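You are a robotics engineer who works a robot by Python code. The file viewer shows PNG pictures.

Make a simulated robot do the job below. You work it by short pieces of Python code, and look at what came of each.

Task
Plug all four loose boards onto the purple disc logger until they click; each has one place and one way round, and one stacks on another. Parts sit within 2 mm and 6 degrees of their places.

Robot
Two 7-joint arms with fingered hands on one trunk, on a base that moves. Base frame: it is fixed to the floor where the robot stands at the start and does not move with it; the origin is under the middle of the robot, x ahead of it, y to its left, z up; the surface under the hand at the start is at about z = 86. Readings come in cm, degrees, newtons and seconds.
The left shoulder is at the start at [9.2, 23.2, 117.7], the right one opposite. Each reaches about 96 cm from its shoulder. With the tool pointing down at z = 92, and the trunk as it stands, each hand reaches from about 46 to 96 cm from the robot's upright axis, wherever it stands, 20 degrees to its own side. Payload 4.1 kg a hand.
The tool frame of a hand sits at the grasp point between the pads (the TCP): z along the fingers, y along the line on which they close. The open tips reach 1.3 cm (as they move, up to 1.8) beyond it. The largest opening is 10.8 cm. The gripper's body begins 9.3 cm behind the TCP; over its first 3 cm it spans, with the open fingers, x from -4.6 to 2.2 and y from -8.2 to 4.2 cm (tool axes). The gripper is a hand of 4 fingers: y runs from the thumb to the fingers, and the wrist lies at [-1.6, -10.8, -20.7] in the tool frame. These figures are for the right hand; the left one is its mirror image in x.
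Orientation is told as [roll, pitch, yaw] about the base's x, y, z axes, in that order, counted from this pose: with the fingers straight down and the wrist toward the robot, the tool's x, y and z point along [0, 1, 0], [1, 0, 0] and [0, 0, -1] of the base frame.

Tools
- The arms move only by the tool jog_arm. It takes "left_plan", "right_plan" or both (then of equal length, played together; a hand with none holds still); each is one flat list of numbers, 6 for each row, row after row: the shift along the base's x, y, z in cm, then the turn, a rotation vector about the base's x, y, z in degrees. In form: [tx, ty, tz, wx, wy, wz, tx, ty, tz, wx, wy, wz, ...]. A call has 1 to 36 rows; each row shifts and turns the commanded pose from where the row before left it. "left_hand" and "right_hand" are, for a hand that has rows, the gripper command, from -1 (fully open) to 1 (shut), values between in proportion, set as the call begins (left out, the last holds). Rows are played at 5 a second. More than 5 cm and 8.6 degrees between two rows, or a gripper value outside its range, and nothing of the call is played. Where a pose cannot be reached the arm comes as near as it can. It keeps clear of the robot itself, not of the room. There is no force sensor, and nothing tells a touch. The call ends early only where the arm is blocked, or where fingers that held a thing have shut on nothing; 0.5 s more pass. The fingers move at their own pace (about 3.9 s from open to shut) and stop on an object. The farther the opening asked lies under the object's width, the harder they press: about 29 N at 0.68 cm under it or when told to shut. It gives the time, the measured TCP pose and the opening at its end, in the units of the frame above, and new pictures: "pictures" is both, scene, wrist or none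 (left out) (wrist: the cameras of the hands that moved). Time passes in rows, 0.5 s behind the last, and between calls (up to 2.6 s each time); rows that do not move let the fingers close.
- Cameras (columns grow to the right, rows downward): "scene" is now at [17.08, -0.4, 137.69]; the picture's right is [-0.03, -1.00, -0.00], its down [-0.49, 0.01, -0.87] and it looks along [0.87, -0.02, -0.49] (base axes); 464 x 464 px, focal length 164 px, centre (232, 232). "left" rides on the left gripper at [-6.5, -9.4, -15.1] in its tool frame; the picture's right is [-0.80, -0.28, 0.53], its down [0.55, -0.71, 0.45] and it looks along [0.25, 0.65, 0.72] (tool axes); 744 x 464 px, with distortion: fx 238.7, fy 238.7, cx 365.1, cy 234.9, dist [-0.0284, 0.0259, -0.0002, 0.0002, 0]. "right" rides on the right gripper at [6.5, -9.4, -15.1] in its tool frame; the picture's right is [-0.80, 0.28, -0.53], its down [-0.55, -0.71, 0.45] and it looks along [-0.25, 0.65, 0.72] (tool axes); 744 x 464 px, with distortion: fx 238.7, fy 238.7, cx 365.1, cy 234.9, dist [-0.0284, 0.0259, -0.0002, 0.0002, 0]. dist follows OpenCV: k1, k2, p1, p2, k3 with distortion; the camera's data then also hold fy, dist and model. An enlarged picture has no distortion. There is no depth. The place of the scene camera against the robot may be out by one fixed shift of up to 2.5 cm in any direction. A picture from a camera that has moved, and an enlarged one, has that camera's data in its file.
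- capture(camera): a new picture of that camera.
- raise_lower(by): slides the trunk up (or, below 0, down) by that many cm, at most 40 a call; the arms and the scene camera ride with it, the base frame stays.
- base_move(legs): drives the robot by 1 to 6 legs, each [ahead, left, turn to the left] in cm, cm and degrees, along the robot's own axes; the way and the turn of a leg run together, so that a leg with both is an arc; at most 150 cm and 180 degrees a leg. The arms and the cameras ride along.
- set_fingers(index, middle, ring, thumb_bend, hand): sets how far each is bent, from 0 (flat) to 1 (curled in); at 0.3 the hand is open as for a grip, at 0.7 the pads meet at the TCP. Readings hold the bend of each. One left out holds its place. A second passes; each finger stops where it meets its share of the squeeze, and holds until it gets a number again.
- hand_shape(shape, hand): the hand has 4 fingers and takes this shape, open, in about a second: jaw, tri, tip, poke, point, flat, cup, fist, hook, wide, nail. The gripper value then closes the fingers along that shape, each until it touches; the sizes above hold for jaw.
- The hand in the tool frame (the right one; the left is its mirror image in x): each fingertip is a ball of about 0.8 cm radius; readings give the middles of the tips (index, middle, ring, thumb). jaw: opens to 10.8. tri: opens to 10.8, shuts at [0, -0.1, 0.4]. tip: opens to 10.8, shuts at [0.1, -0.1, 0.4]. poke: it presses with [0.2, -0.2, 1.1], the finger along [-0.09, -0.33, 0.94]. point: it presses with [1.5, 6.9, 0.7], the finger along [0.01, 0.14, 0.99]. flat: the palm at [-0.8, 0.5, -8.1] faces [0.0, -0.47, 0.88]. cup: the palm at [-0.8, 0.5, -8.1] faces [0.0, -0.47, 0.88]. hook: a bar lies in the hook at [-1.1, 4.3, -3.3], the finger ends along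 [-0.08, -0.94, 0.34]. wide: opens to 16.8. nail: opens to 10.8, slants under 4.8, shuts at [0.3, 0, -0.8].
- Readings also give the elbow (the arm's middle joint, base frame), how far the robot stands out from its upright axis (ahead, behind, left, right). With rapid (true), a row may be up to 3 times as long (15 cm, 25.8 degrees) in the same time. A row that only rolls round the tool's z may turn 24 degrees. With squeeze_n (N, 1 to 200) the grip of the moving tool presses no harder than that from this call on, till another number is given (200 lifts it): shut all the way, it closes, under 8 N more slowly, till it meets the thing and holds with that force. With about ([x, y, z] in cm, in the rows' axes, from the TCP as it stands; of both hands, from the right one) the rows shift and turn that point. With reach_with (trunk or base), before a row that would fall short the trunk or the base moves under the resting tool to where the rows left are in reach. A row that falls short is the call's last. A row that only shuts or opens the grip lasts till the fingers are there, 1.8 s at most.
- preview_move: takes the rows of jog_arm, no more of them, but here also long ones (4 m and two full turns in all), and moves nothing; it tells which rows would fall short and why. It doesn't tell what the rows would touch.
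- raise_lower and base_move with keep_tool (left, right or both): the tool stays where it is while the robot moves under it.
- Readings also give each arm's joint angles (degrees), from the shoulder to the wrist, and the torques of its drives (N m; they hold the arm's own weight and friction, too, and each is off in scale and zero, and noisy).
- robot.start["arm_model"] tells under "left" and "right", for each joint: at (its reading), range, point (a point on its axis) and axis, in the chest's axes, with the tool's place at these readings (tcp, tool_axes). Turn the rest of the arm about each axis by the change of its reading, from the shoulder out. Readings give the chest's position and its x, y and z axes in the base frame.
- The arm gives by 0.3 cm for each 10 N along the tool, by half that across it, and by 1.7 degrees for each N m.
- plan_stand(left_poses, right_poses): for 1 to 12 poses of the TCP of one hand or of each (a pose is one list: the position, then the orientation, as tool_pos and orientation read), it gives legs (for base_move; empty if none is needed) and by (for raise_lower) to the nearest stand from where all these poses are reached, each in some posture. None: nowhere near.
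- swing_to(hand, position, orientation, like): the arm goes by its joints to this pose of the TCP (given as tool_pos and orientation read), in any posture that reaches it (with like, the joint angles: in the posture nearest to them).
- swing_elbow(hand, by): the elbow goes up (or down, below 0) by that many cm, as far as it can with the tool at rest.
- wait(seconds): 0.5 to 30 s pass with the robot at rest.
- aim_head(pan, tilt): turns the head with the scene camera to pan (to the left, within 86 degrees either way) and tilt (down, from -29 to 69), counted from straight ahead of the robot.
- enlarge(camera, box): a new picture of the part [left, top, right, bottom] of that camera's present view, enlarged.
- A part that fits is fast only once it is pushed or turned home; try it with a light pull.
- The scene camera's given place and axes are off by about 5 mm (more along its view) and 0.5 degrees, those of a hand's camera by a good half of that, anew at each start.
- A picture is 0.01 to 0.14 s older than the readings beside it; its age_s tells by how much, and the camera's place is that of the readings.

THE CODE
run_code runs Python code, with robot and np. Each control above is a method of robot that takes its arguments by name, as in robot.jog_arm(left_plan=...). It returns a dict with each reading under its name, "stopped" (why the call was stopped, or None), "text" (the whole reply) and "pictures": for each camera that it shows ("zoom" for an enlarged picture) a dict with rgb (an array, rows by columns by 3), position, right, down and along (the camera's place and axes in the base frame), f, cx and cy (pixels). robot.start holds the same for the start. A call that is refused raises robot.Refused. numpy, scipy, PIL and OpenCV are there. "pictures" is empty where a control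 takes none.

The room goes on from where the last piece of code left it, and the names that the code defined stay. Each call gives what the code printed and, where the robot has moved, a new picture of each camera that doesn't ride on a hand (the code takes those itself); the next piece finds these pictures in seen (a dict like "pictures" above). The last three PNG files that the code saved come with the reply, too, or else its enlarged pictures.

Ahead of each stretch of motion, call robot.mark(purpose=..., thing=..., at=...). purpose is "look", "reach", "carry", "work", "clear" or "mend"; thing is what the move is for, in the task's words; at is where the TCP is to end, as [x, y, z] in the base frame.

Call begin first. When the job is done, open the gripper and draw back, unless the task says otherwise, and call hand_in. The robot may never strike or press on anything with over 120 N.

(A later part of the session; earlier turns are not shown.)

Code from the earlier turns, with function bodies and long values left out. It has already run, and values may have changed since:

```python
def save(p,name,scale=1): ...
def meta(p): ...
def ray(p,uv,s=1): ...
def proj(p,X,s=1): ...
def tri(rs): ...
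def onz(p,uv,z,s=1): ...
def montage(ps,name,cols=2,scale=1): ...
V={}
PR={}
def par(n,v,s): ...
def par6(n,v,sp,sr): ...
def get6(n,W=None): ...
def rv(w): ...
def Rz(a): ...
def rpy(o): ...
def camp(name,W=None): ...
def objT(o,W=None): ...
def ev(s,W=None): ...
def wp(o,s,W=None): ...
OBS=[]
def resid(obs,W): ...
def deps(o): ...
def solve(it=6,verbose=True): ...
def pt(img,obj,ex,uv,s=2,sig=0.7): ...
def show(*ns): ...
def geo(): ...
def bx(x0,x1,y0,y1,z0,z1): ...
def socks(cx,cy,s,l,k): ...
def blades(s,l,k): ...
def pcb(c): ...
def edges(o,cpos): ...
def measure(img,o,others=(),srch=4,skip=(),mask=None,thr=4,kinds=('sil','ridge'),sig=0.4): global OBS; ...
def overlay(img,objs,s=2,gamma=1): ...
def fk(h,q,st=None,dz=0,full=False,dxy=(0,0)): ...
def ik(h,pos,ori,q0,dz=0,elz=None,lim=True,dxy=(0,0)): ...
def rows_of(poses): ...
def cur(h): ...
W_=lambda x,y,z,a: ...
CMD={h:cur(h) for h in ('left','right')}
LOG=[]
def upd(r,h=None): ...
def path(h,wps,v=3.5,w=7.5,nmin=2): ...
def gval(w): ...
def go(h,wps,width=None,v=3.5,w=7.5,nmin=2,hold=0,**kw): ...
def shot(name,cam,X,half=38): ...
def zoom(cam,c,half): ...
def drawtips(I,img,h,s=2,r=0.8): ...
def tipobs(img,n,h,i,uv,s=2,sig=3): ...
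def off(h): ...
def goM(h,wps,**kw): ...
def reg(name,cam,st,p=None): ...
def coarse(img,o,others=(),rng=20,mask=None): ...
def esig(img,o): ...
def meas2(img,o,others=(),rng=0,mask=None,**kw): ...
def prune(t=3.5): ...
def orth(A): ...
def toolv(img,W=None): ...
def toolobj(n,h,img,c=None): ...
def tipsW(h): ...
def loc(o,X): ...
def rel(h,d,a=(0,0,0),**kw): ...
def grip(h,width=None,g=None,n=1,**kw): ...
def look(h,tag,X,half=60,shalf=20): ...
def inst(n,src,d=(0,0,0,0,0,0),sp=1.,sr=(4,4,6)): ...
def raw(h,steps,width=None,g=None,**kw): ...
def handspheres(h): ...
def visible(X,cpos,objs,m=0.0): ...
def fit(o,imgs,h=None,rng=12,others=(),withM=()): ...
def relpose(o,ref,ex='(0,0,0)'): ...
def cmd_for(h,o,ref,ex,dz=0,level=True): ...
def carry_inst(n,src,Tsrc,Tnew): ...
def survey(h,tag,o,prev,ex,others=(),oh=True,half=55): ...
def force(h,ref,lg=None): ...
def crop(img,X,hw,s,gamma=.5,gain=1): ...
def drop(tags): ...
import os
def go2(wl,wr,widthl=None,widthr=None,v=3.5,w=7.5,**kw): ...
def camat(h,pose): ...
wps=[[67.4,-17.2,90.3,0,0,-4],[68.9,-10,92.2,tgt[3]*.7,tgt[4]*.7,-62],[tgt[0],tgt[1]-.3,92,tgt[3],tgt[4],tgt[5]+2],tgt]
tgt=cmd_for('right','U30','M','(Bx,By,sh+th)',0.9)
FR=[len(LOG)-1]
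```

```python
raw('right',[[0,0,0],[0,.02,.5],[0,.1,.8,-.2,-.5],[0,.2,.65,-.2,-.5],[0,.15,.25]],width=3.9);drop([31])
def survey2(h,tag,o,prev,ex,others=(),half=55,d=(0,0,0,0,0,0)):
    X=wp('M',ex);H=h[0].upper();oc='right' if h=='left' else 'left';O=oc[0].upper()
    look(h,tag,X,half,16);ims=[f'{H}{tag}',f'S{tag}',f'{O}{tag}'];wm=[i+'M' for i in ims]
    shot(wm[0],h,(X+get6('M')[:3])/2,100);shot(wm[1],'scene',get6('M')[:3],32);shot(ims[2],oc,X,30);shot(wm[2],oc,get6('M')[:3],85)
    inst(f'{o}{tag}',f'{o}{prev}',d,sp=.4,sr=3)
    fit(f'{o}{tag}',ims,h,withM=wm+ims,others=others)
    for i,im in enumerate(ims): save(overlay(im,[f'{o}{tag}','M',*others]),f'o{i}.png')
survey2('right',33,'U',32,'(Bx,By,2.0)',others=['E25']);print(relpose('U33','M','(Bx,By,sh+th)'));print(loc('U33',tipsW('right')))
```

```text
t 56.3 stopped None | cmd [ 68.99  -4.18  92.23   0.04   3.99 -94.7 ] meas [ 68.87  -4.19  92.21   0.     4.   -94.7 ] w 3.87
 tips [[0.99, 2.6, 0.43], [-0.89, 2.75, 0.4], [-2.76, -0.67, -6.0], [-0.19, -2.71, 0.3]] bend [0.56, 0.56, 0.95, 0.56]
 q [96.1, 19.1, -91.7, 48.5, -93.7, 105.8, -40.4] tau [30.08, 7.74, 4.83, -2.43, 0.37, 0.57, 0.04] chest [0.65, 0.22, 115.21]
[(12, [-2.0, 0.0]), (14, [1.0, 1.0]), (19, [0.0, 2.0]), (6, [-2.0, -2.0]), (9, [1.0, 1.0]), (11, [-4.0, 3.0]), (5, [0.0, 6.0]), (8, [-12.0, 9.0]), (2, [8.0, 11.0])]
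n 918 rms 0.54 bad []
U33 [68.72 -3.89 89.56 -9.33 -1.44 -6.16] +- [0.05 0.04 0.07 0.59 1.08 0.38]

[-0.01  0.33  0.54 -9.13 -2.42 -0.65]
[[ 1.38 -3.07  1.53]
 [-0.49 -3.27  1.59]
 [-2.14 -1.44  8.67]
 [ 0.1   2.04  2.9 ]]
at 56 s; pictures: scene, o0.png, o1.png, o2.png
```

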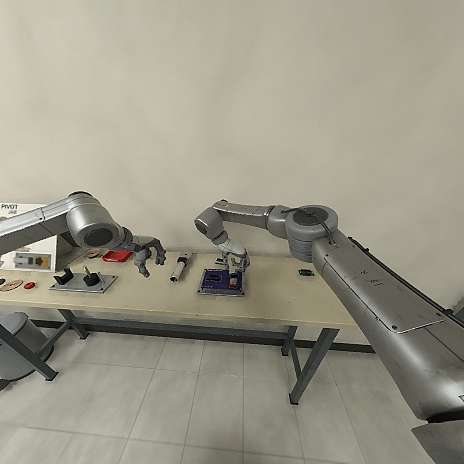

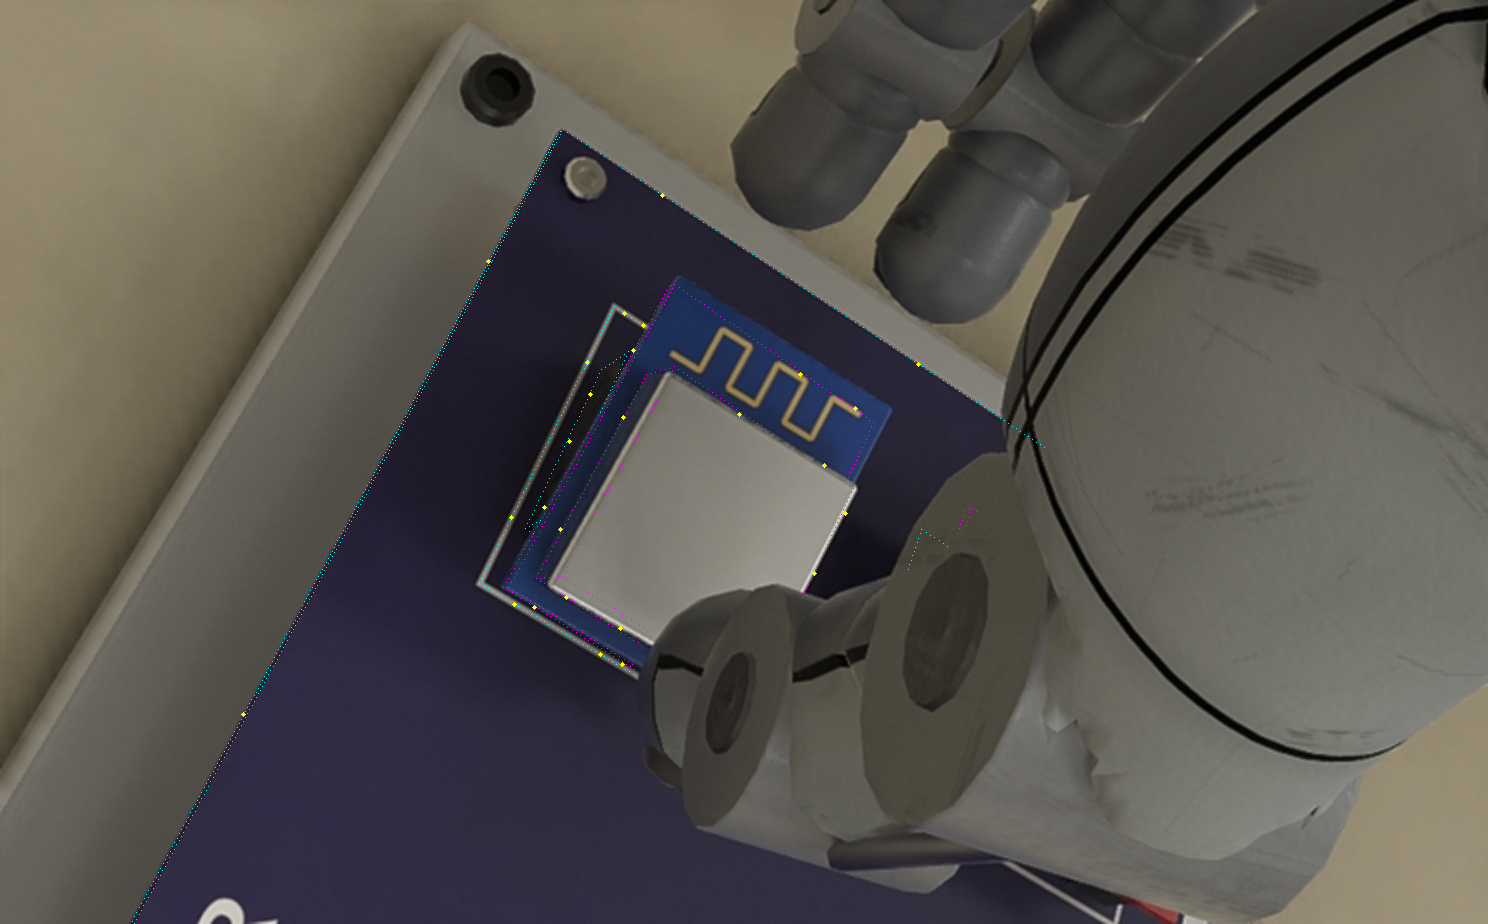

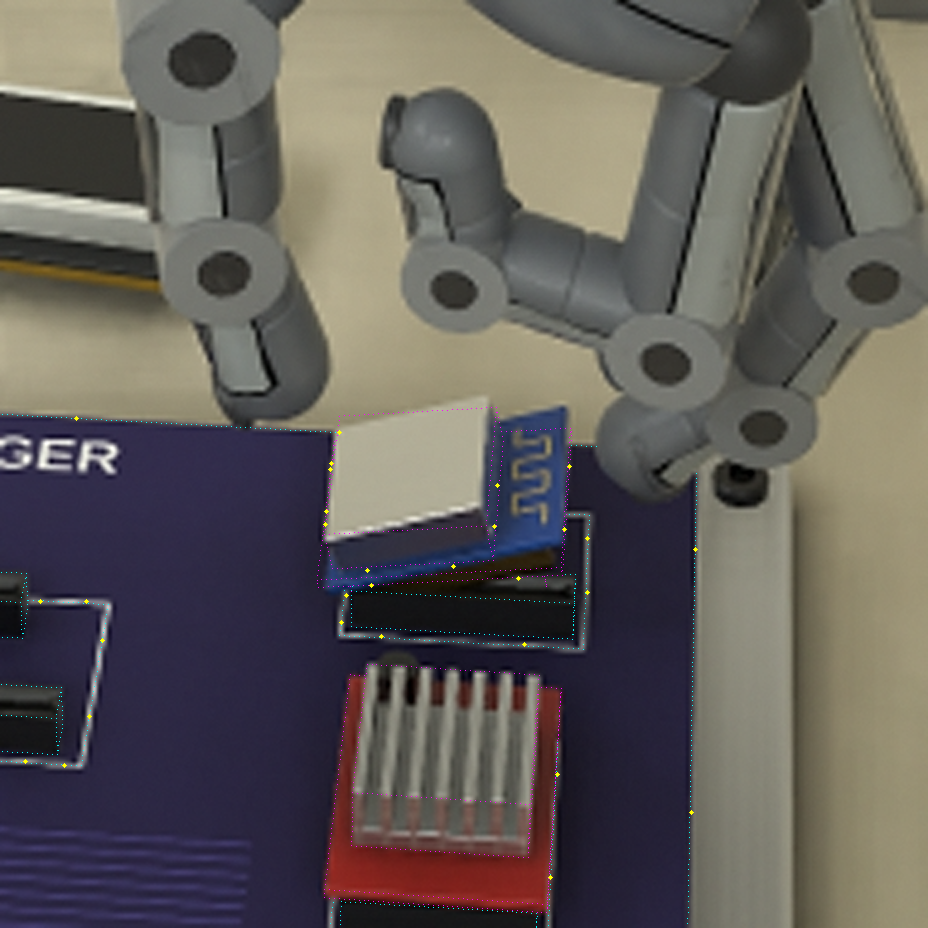

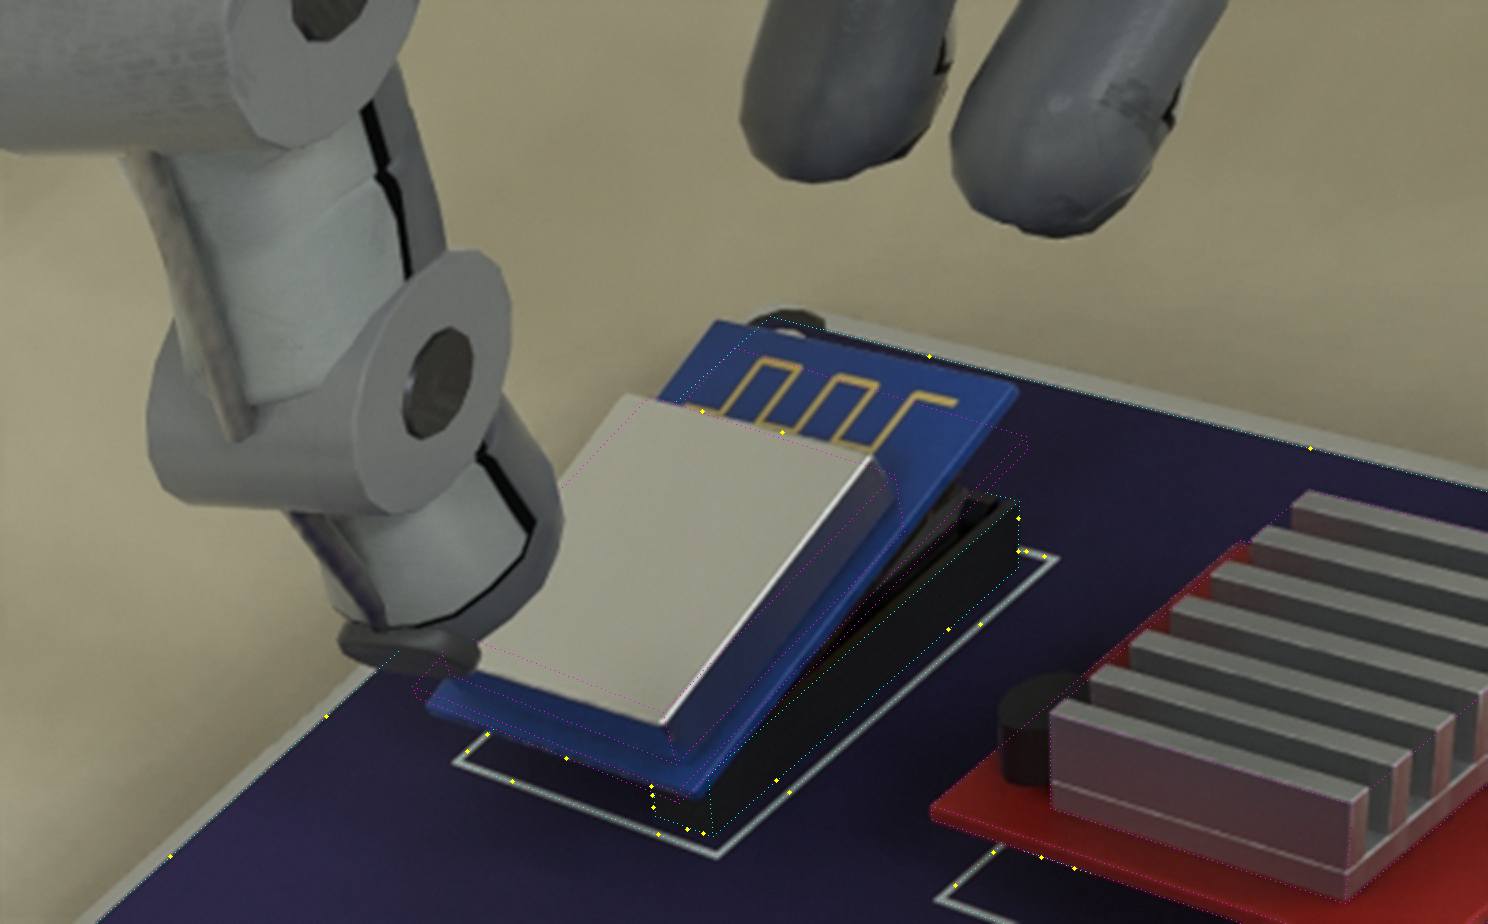

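```python
def manual(o,D,sig=2):
    OBS[:]=[b for b in OBS if b['obj']!=o]
    for k in range(6): PR[f'{o}.{k}']=(V[f'{o}.{k}'],20)
    for im,d in D.items():
        for ex,uv in d.items(): pt(im,o,ex,uv,2,sig)
    solve(10)
manual('U33',{'L33':{'(Uhx,-Uhy,0)':(716,319),'(-Uhx,-Uhy,0)':(1017,385),'(-Uhx,Uhy,0)':(696,785),'(Uhx,Uhy,0)':(425,703),'(Uthx,Uty0,Uth)':(627,393),'(-Uthx,Uty0,Uth)':(872,455),'(-Uthx,Uty1,Uth)':(663,723)},
'R33':{'(Uhx,-Uhy,0)':(680,275),'(-Uhx,-Uhy,0)':(892,408),'(Uhx,Uhy,0)':(503,588),'(Uthx,Uty0,Uth)':(668,372),'(-Uthx,Uty0,Uth)':(858,487),'(Uthx,Uty1,Uth)':(548,584)},
'S33':{'(Uhx,-Uhy,0)':(567,406),'(-Uhx,-Uhy,0)':(562,535),'(-Uhx,Uhy,0)':(323,585),'(Uthx,Uty0,Uth)':(489,396),'(-Uthx,Uty0,Uth)':(481,506),'(-Uthx,Uty1,Uth)':(324,540),'(Uthx,Uty1,Uth)':(336,430)}})
fit('U33',['R33','S33','L33'],'right',rng=0);print(relpose('U33','M','(Bx,By,sh+th)'))
def inB(X): return loc('M',X)-[V['Bx'],V['By'],0]
for ex in ['(-Bs,1.4,-.95)','(-Bs,-1.4,-.95)','(Bs,.8,-.95)','(Bs,-.8,-.95)','(0,0,-.95)','(-Bs,1.4,-.15)','(-Bs,1.6,-.15)','(0,Uty0,Uth)','(0,Uty1,Uth)','(0,-Uhy,0)','(0,-1.3,0)']: print(ex,inB(wp('U33',ex)))
print(inB(tipsW('right')))
save(overlay('L33',['U33','M'],gamma=.6),'o1.png')
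```

```text
n 923 rms 0.51 bad []
[(8, [0.0, 0.0]), (10, [0.0, 0.0]), (9, [0.0, 0.0])]
n 950 rms 0.52 bad []
U33 [ 68.76  -3.91  89.69 -19.21   2.62  -4.54] +- [0.05 0.04 0.07 0.29 0.31 0.19]

[  0.01   0.32   0.67 -19.36   1.08   0.6 ]
(-Bs,1.4,-.95) [-0.92  1.31  0.19]
(-Bs,-1.4,-.95) [-0.88 -1.33  1.12]
(Bs,.8,-.95) [0.89 0.76 0.35]
(Bs,-.8,-.95) [ 0.91 -0.74  0.88]
(0,0,-.95) [-0.    0.    0.64]
(-Bs,1.4,-.15) [-0.91  1.58  0.94]
(-Bs,1.6,-.15) [-0.91  1.77  0.88]
(0,Uty0,Uth) [ 0.04 -0.2   2.44]
(0,Uty1,Uth) [-0.    2.03  1.66]
(0,-Uhy,0) [ 0.04 -1.37  2.13]
(0,-1.3,0) [ 0.03 -0.91  1.96]
[[ 1.24 -2.47  3.45]
 [-0.63 -2.64  3.48]
 [-2.53  0.31 10.1 ]
 [ 0.    2.8   3.95]]
at 56 s; pictures: o1.png
```

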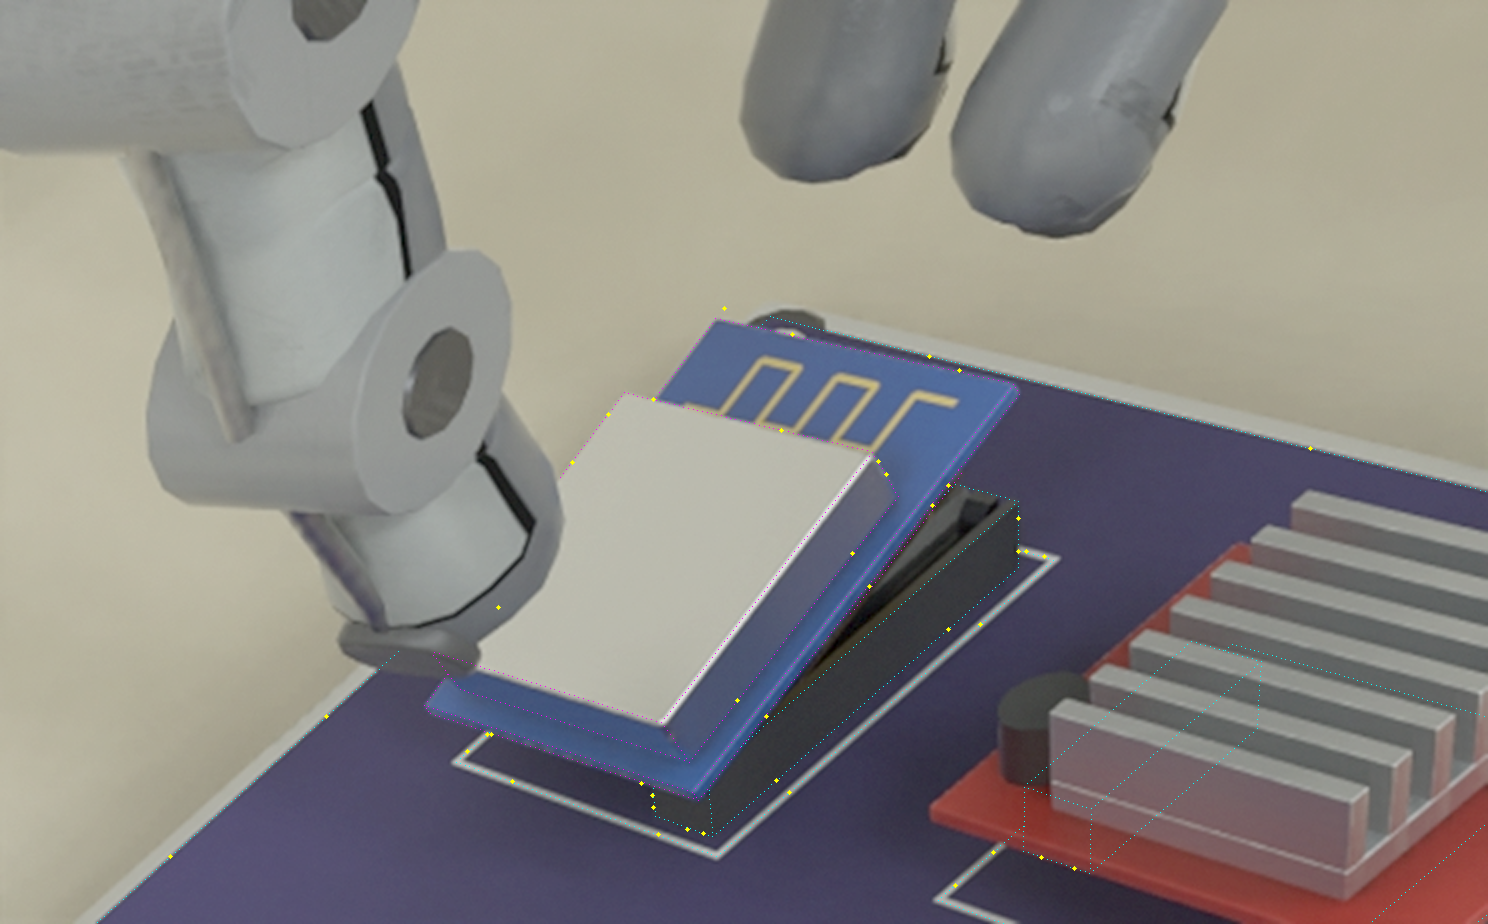

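```python
robot.mark(purpose='mend',thing='blue board',at=[68.7,-4.3,91.2])
Rm,_=objT('M');T=inB(get6('T33')[:3]);print(T)
# fingers (tool y=+1.42, z=.38) to Y=-1.5, z=3.1 with 12 deg pitch
a=np.radians(12);Tn=np.array([0.08,-1.5+1.42*np.cos(a)-.38*np.sin(a),3.1+1.42*np.sin(a)+.38*np.cos(a)])
d=Rm@(Tn-T);print(Tn,d)
rel('right',d,(0,8,-.6),width=1.3,w=1.6)
survey2('right',34,'U',33,'(Bx,By,2.0)',others=['E25']);print(relpose('U34','M','(Bx,By,sh+th)'));print(inB(tipsW('right')));FR=[len(LOG)-1]
save(drawtips(overlay('S34',['U34']),'S34','right'),'o1.png')
```

```text
[0.23 0.08 4.06]
[ 0.08 -0.19  3.77] [-0.17 -0.26 -0.3 ]
t 58.0 stopped None | cmd [ 68.82  -4.44  91.93   0.04  11.99 -95.3 ] meas [ 68.8   -4.4   92.01  -0.1   11.7  -95.2 ] w 1.45
 tips [[0.89, 1.41, 0.43], [-0.91, 1.48, 0.33], [-2.76, -0.67, -6.0], [-0.03, -1.53, 0.31]] bend [0.65, 0.65, 0.95, 0.65]
 q [94.2, 24.4, -88.4, 54.6, -91.7, 101.3, -38.1] tau [29.04, 7.97, 5.73, -1.68, 0.51, 0.35, 0.0] chest [0.65, 0.22, 115.22]
[(11, [-2.0, -3.0]), (13, [-1.0, 0.0]), (19, [-1.0, 2.0]), (5, [-4.0, -4.0]), (9, [1.0, 1.0]), (10, [-2.0, 4.0]), (7, [0.0, 0.0]), (9, [0.0, 2.0]), (10, [1.0, 1.0])]
n 1037 rms 0.51 bad []
U34 [ 68.76  -3.91  89.68 -18.9    2.61  -4.57] +- [0.04 0.04 0.07 0.33 0.38 0.24]

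[  0.01   0.32   0.66 -19.05   1.08   0.58]
[[ 0.98 -1.36  3.21]
 [-0.82 -1.46  3.3 ]
 [-2.66 -0.65  9.94]
 [ 0.05  1.49  3.93]]
at 58 s; pictures: scene, o0.png, o2.png, o1.png
```

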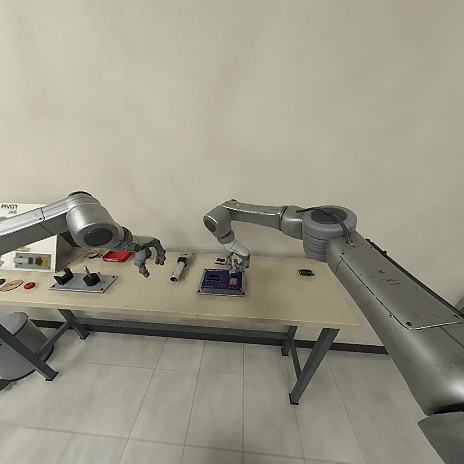

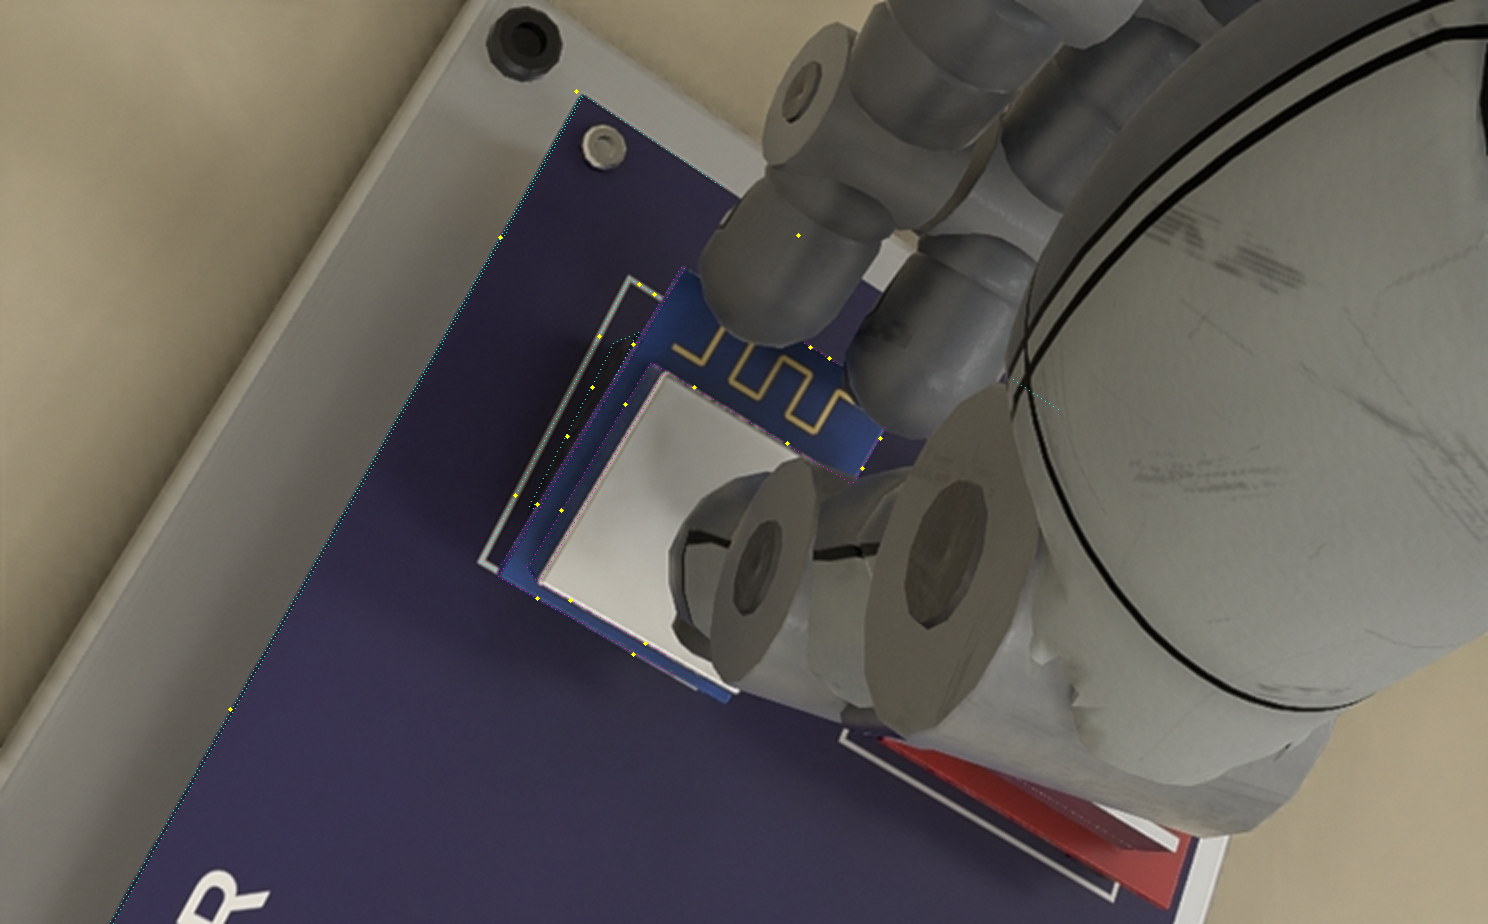

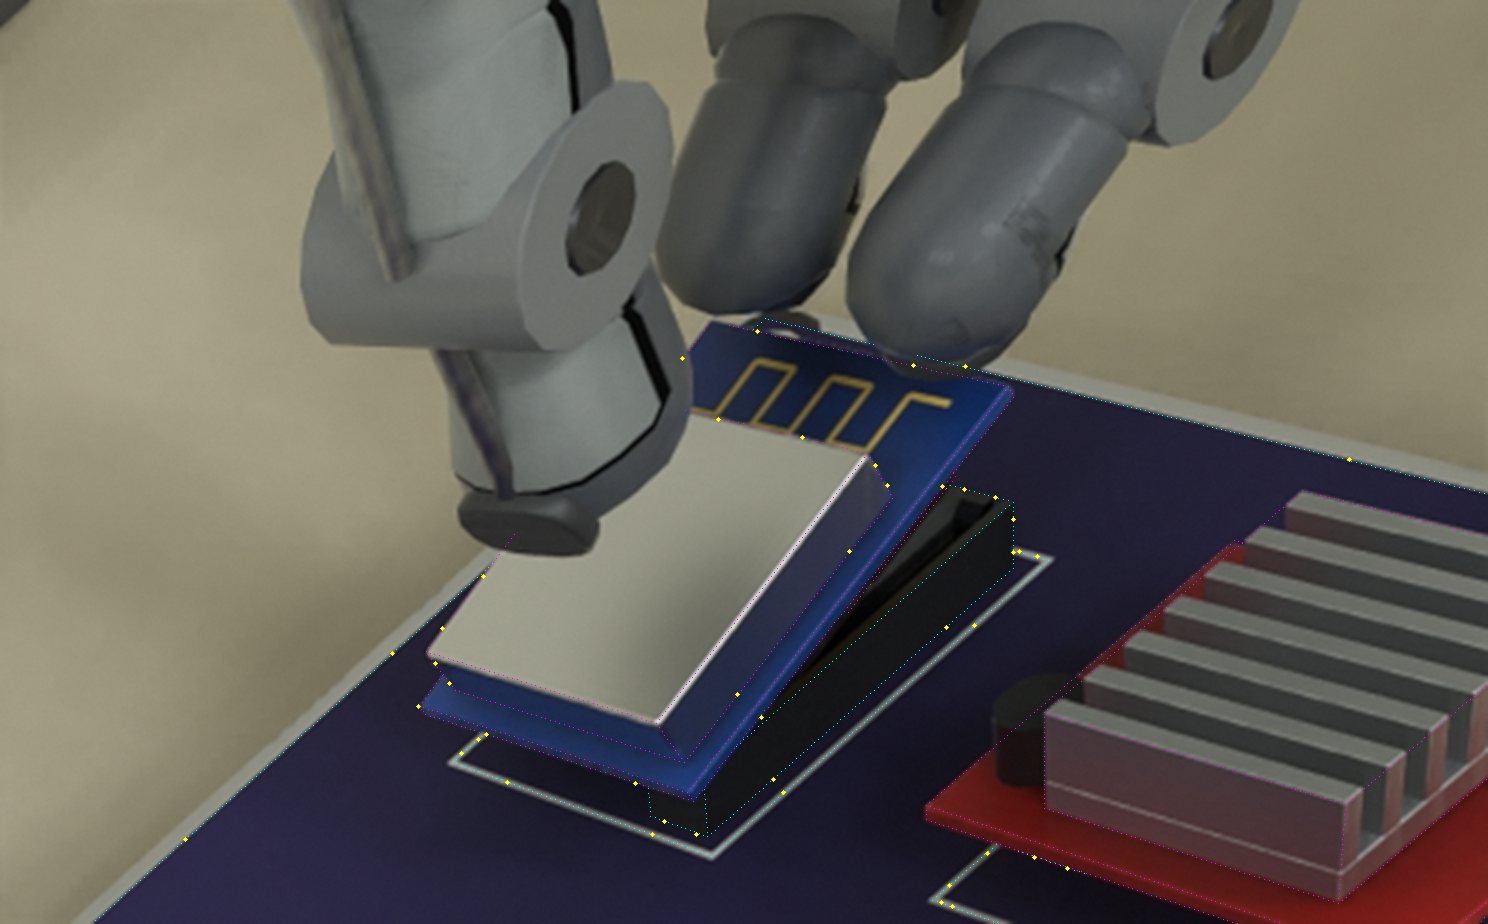

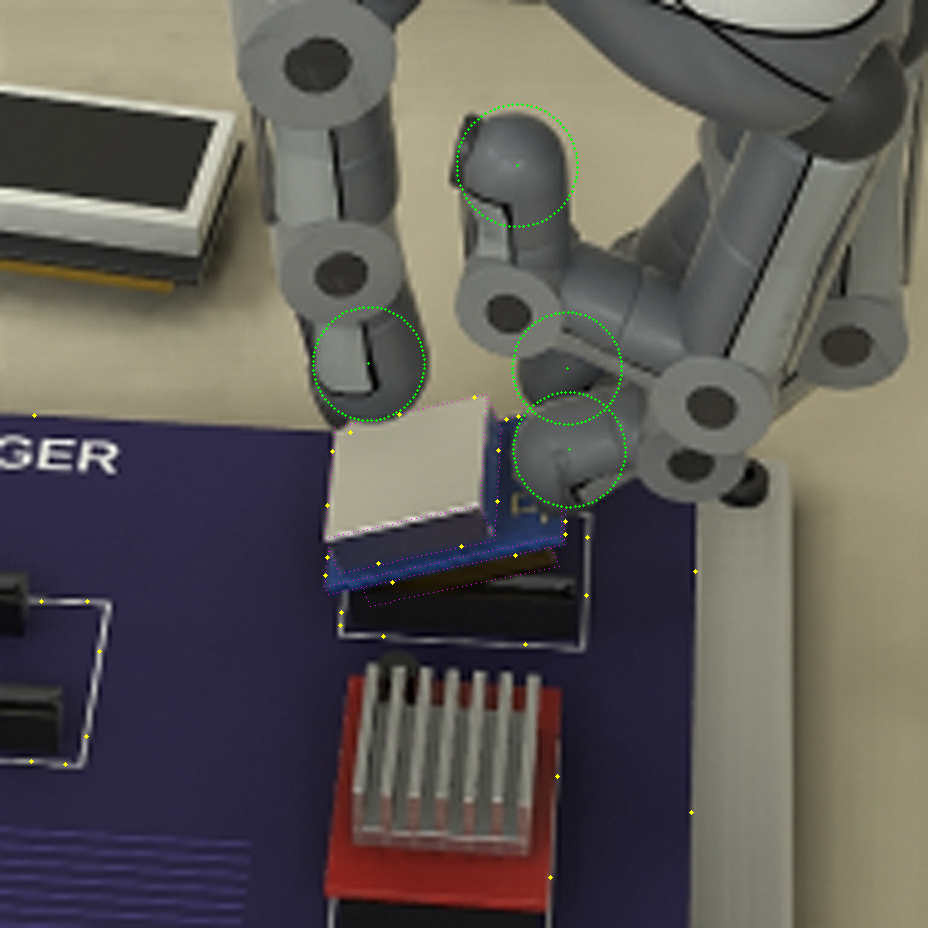

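```python
T=inB(get6('T34')[:3])
def tcp_for(Yf,zf,a,yf=1.26):
    a=np.radians(a);return np.array([0.03,Yf+yf*np.cos(a)-.38*np.sin(a),zf+yf*np.sin(a)+.38*np.cos(a)])
d1=Rm@(tcp_for(-1.4,3.1,16)-T);d2=Rm@(tcp_for(-1.62,2.35,16)-tcp_for(-1.4,3.1,16));print(d1,d2)
raw('right',[[*(d1/4),0,1,0]]*4+[[*(d2/4)]]*4,width=0.9);print(force('right',FR));drop([32,33])
survey2('right',35,'U',32,'(Bx,By,1.8)',others=['E25'],d=(0,0,0,1.5,-1.2,0));print(relpose('U35','M','(Bx,By,sh+th)'));print(inB(tipsW('right')))
save(drawtips(overlay('S35',['U35']),'S35','right'),'o1.png')
```

```text
[-0.08 -0.21 -0.11] [-0.02 -0.22 -0.75]
t 59.9 stopped None | cmd [ 68.72  -4.87  91.08   0.04  15.99 -95.3 ] meas [ 68.61  -4.81  91.19  -0.1   15.9  -95.2 ] w 1.08
 tips [[0.92, 1.18, 0.34], [-0.97, 1.23, 0.4], [-2.76, -0.67, -6.0], [-0.01, -1.24, 0.26]] bend [0.67, 0.67, 0.95, 0.66]
 q [92.3, 27.4, -87.0, 58.0, -91.1, 98.0, -37.3] tau [29.3, 7.07, 6.06, -1.66, 0.49, 0.3, 0.03] chest [0.64, 0.2, 115.22]
[-0.15 -0.48 -0.18]
[(12, [-2.0, 1.0]), (14, [-1.0, 0.0]), (20, [-1.0, 2.0]), (6, [-4.0, 2.0]), (10, [2.0, -2.0]), (15, [-2.0, 3.0]), (5, [0.0, -3.0]), (8, [2.0, 1.0]), (8, [3.0, -4.0])]
n 930 rms 0.52 bad []
U35 [68.73 -4.26 89.75  2.36  0.28 -4.8 ] +- [0.05 0.04 0.07 0.3  0.42 0.29]

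[ 0.02 -0.02  0.73  2.33  0.48  0.54]
[[ 0.92 -1.61  2.43]
 [-0.97 -1.65  2.36]
 [-2.74 -1.59  9.04]
 [-0.01  0.69  3.17]]
at 60 s; pictures: scene, o0.png, o2.png, o1.png
```

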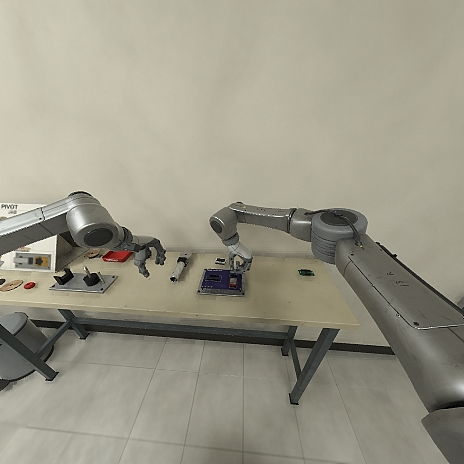

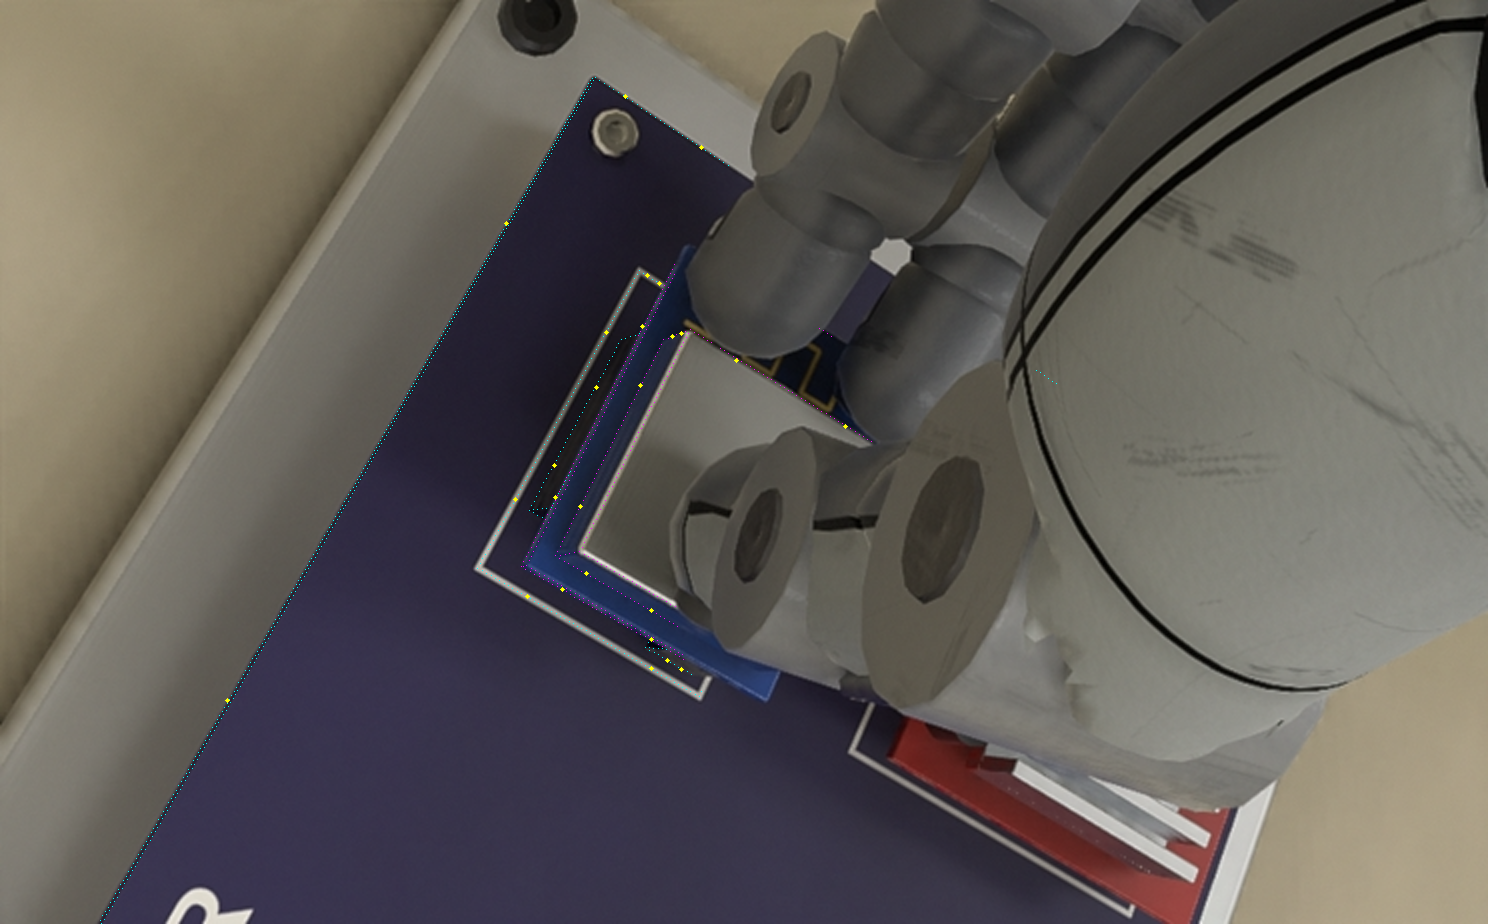

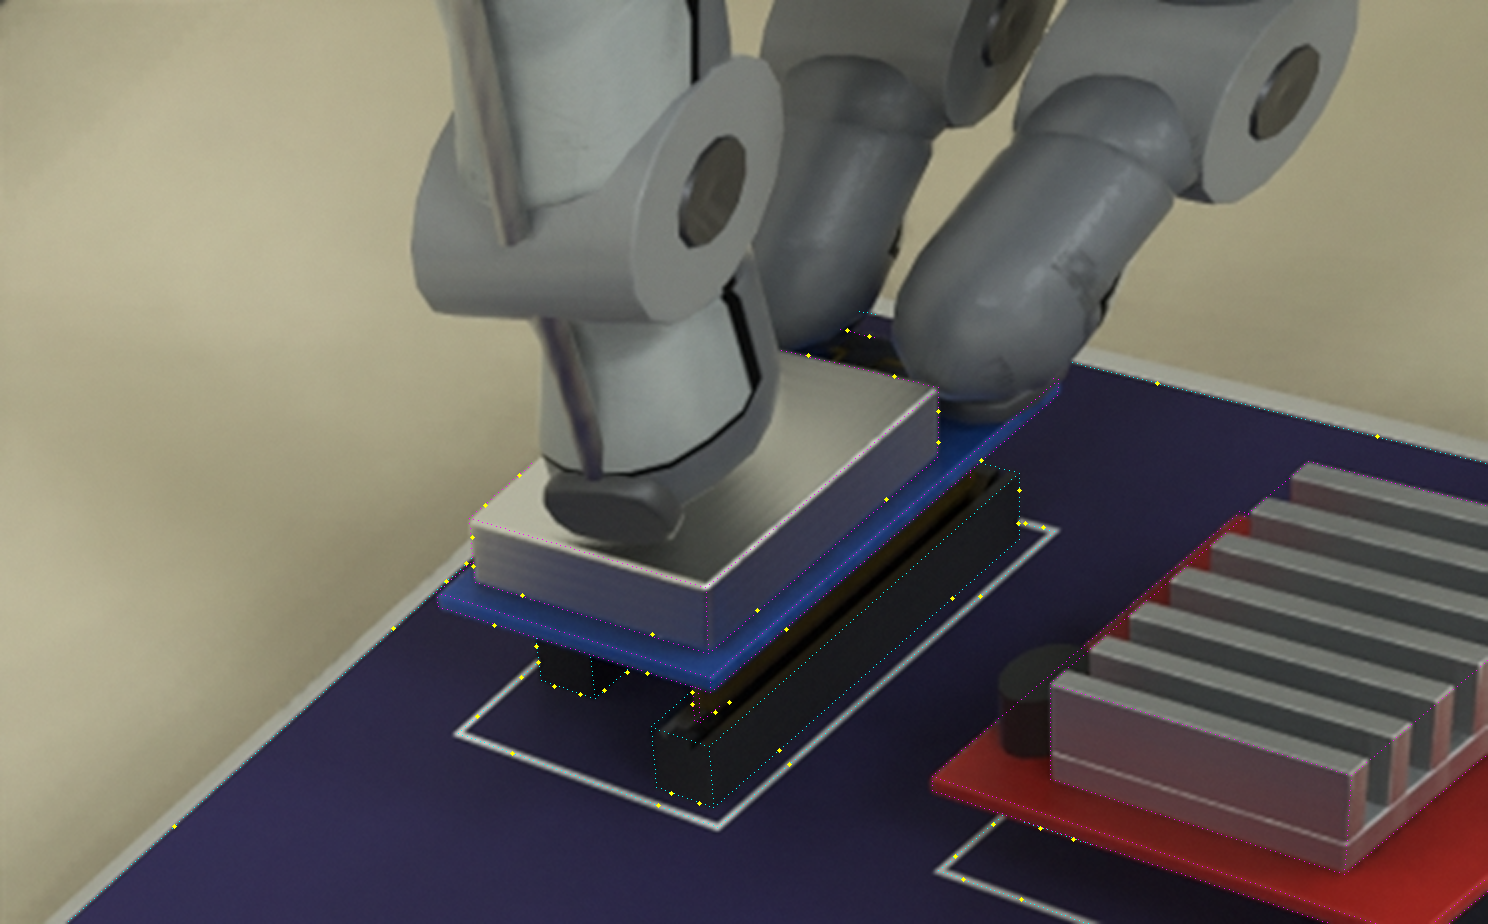

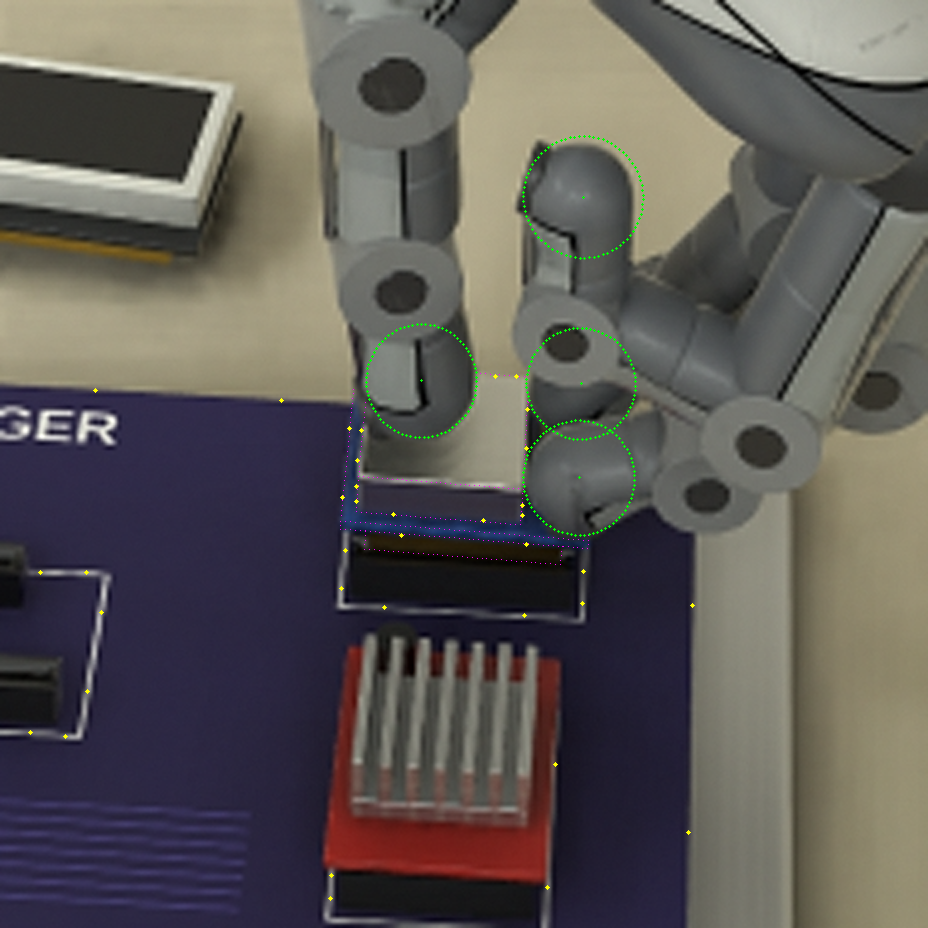

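```python
robot.mark(purpose='work',thing='blue board',at=[68.6,-4.8,90.65])
FR=[len(LOG)-1]
raw('right',[[0,0,-.2,0,-.3],[0,0,-.25,0,-.3],[0,0,-.2,0,-.3]]);print(force('right',FR));drop([34])
survey2('right',36,'U',35,'(Bx,By,1.5)',others=['E25'],d=(0,0,-.25,-1,0,0));print(relpose('U36','M','(Bx,By,sh+th)'));print(inB(tipsW('right')))
os.remove('o0.png')
```

```text
t 61.0 stopped None | cmd [ 68.72  -4.87  90.43   0.04  15.09 -95.3 ] meas [ 68.65  -4.8   90.93   0.1   14.9  -95.2 ] w 0.82
 tips [[0.88, 0.89, 0.23], [-0.99, 0.89, 0.32], [-2.72, -0.67, -6.15], [0.13, -1.03, 0.26]] bend [0.7, 0.7, 0.96, 0.67]
 q [92.2, 26.6, -87.5, 57.3, -91.6, 98.2, -37.2] tau [25.53, 5.86, 4.1, -1.24, 0.33, 0.29, -0.05] chest [0.39, 0.15, 115.43]
[0.45 0.57 6.4 ]
[(14, [-5.0, 4.0]), (14, [0.0, 1.0]), (20, [-1.0, 2.0]), (7, [-9.0, 7.0]), (10, [1.0, 1.0]), (13, [-5.0, 3.0]), (5, [-8.0, 7.0]), (5, [-5.0, 5.0]), (8, [-8.0, 12.0])]
n 931 rms 0.53 bad [('L36M', '((Bx-Bs-sw,By-Bl,0),(Bx-Bs-sw,By+Bl,0))', [-3.0, -3.0])]
U36 [68.8  -4.13 89.36 -1.4   0.19 -3.86] +- [0.05 0.04 0.07 0.45 0.65 0.31]

[ 0.05  0.09  0.34 -1.41  0.1   1.46]
[[ 0.86 -1.33  2.19]
 [-1.01 -1.31  2.1 ]
 [-2.75 -1.48  8.75]
 [ 0.11  0.53  2.66]]
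at 61 s; pictures: scene, o1.png, o2.png
```

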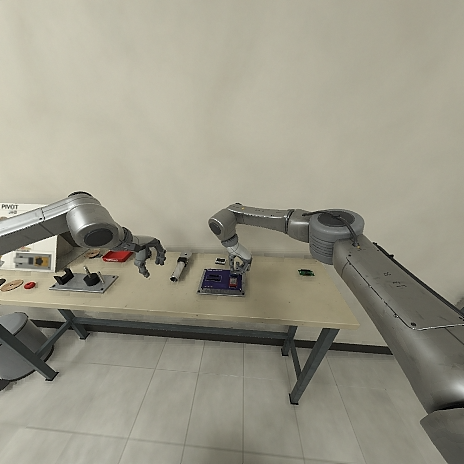

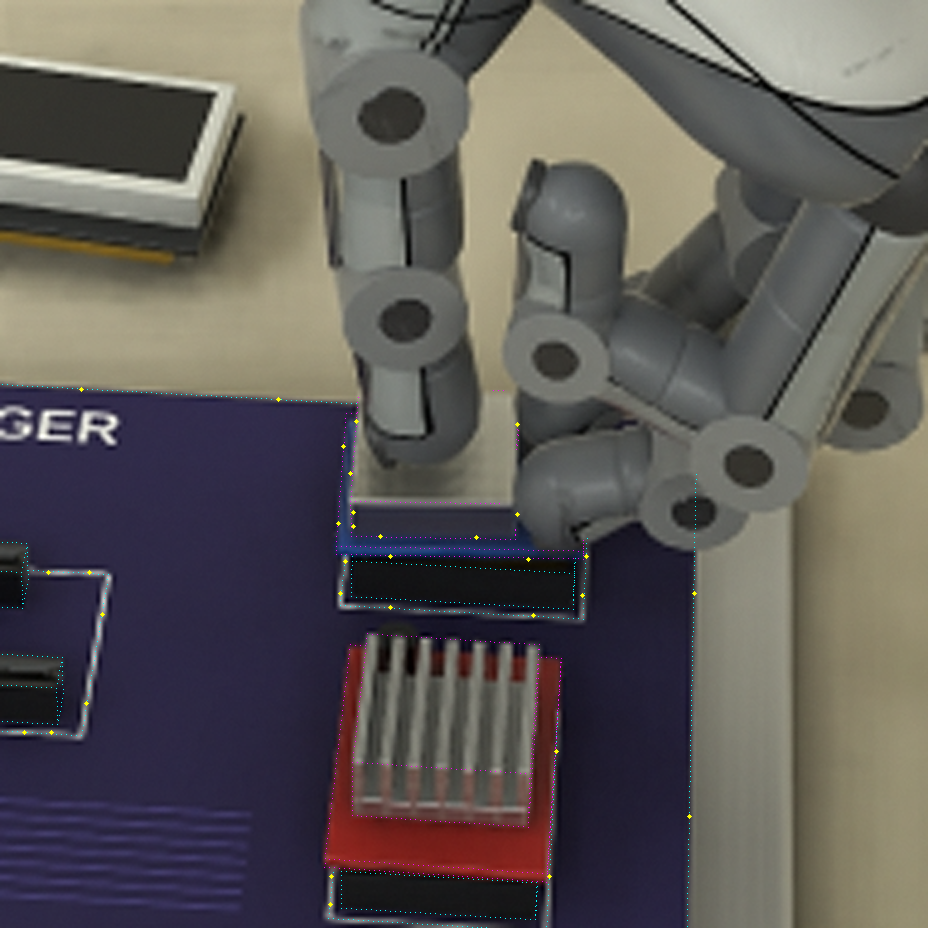

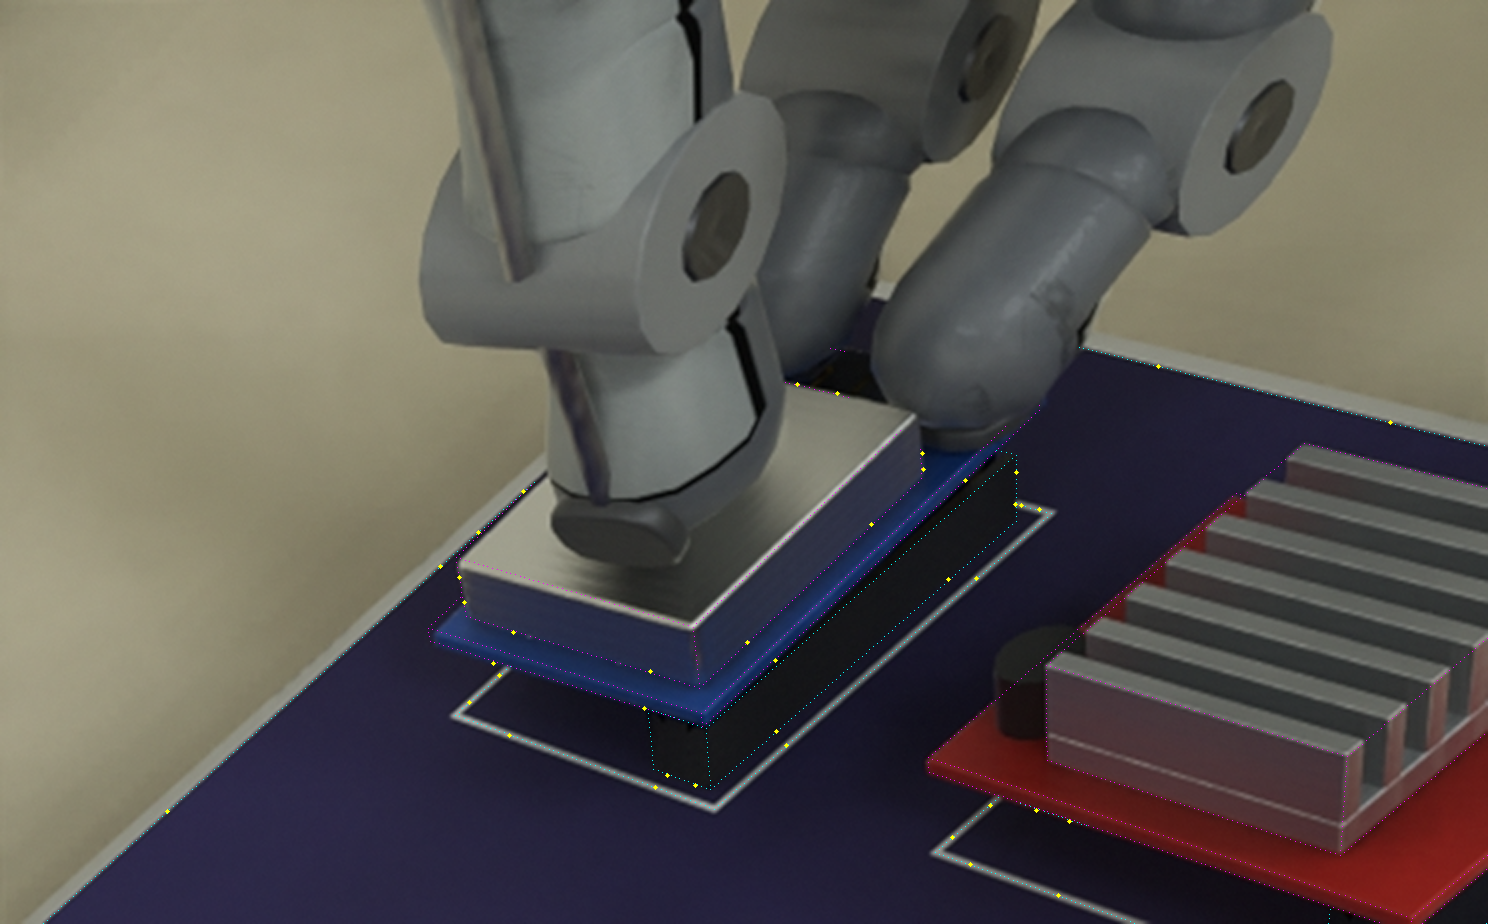

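```python
raw('right',[[0,-.04,-.2,0,.5],[0,-.03,-.25,0,.5],[0,0,-.25]]);print(force('right',FR));drop([35])
survey2('right',37,'U',36,'(Bx,By,1.5)',others=['E25'],d=(0,0,-.12,0,0,-1));print(relpose('U37','M','(Bx,By,sh+th)'));print(inB(tipsW('right')))
os.remove('o0.png')
```

```text
t 61.9 stopped None | cmd [ 68.72  -4.94  89.73   0.04  16.09 -95.3 ] meas [ 68.58  -4.96  90.68   0.5   16.4  -95.1 ] w 0.82
 tips [[0.88, 0.71, 0.37], [-0.94, 0.89, 0.38], [-2.71, -0.86, -6.34], [0.17, -1.16, 0.19]] bend [0.7, 0.69, 0.97, 0.67]
 q [91.6, 27.5, -87.1, 58.3, -91.6, 96.9, -36.9] tau [19.09, 3.62, 1.8, -0.73, 0.22, -0.23, -0.13] chest [0.33, 0.04, 115.43]
[-0.13 -0.54 16.96]
[(12, [0.0, -1.0]), (14, [1.0, 1.0]), (19, [0.0, 2.0]), (4, [-1.0, -1.0]), (10, [1.0, 1.0]), (11, [-1.0, 5.0]), (4, [-9.0, -5.0]), (5, [0.0, 4.0]), (10, [5.0, 1.0])]
n 915 rms 0.51 bad []
U37 [68.74 -4.14 89.24 -1.99  0.29 -4.66] +- [0.05 0.04 0.07 0.53 0.54 0.4 ]

[ 0.01  0.08  0.22 -2.01  0.13  0.65]
[[ 0.84 -1.22  1.95]
 [-0.98 -1.39  1.87]
 [-2.81 -1.62  8.8 ]
 [ 0.12  0.53  2.64]]
at 62 s; pictures: scene, o1.png, o2.png
```

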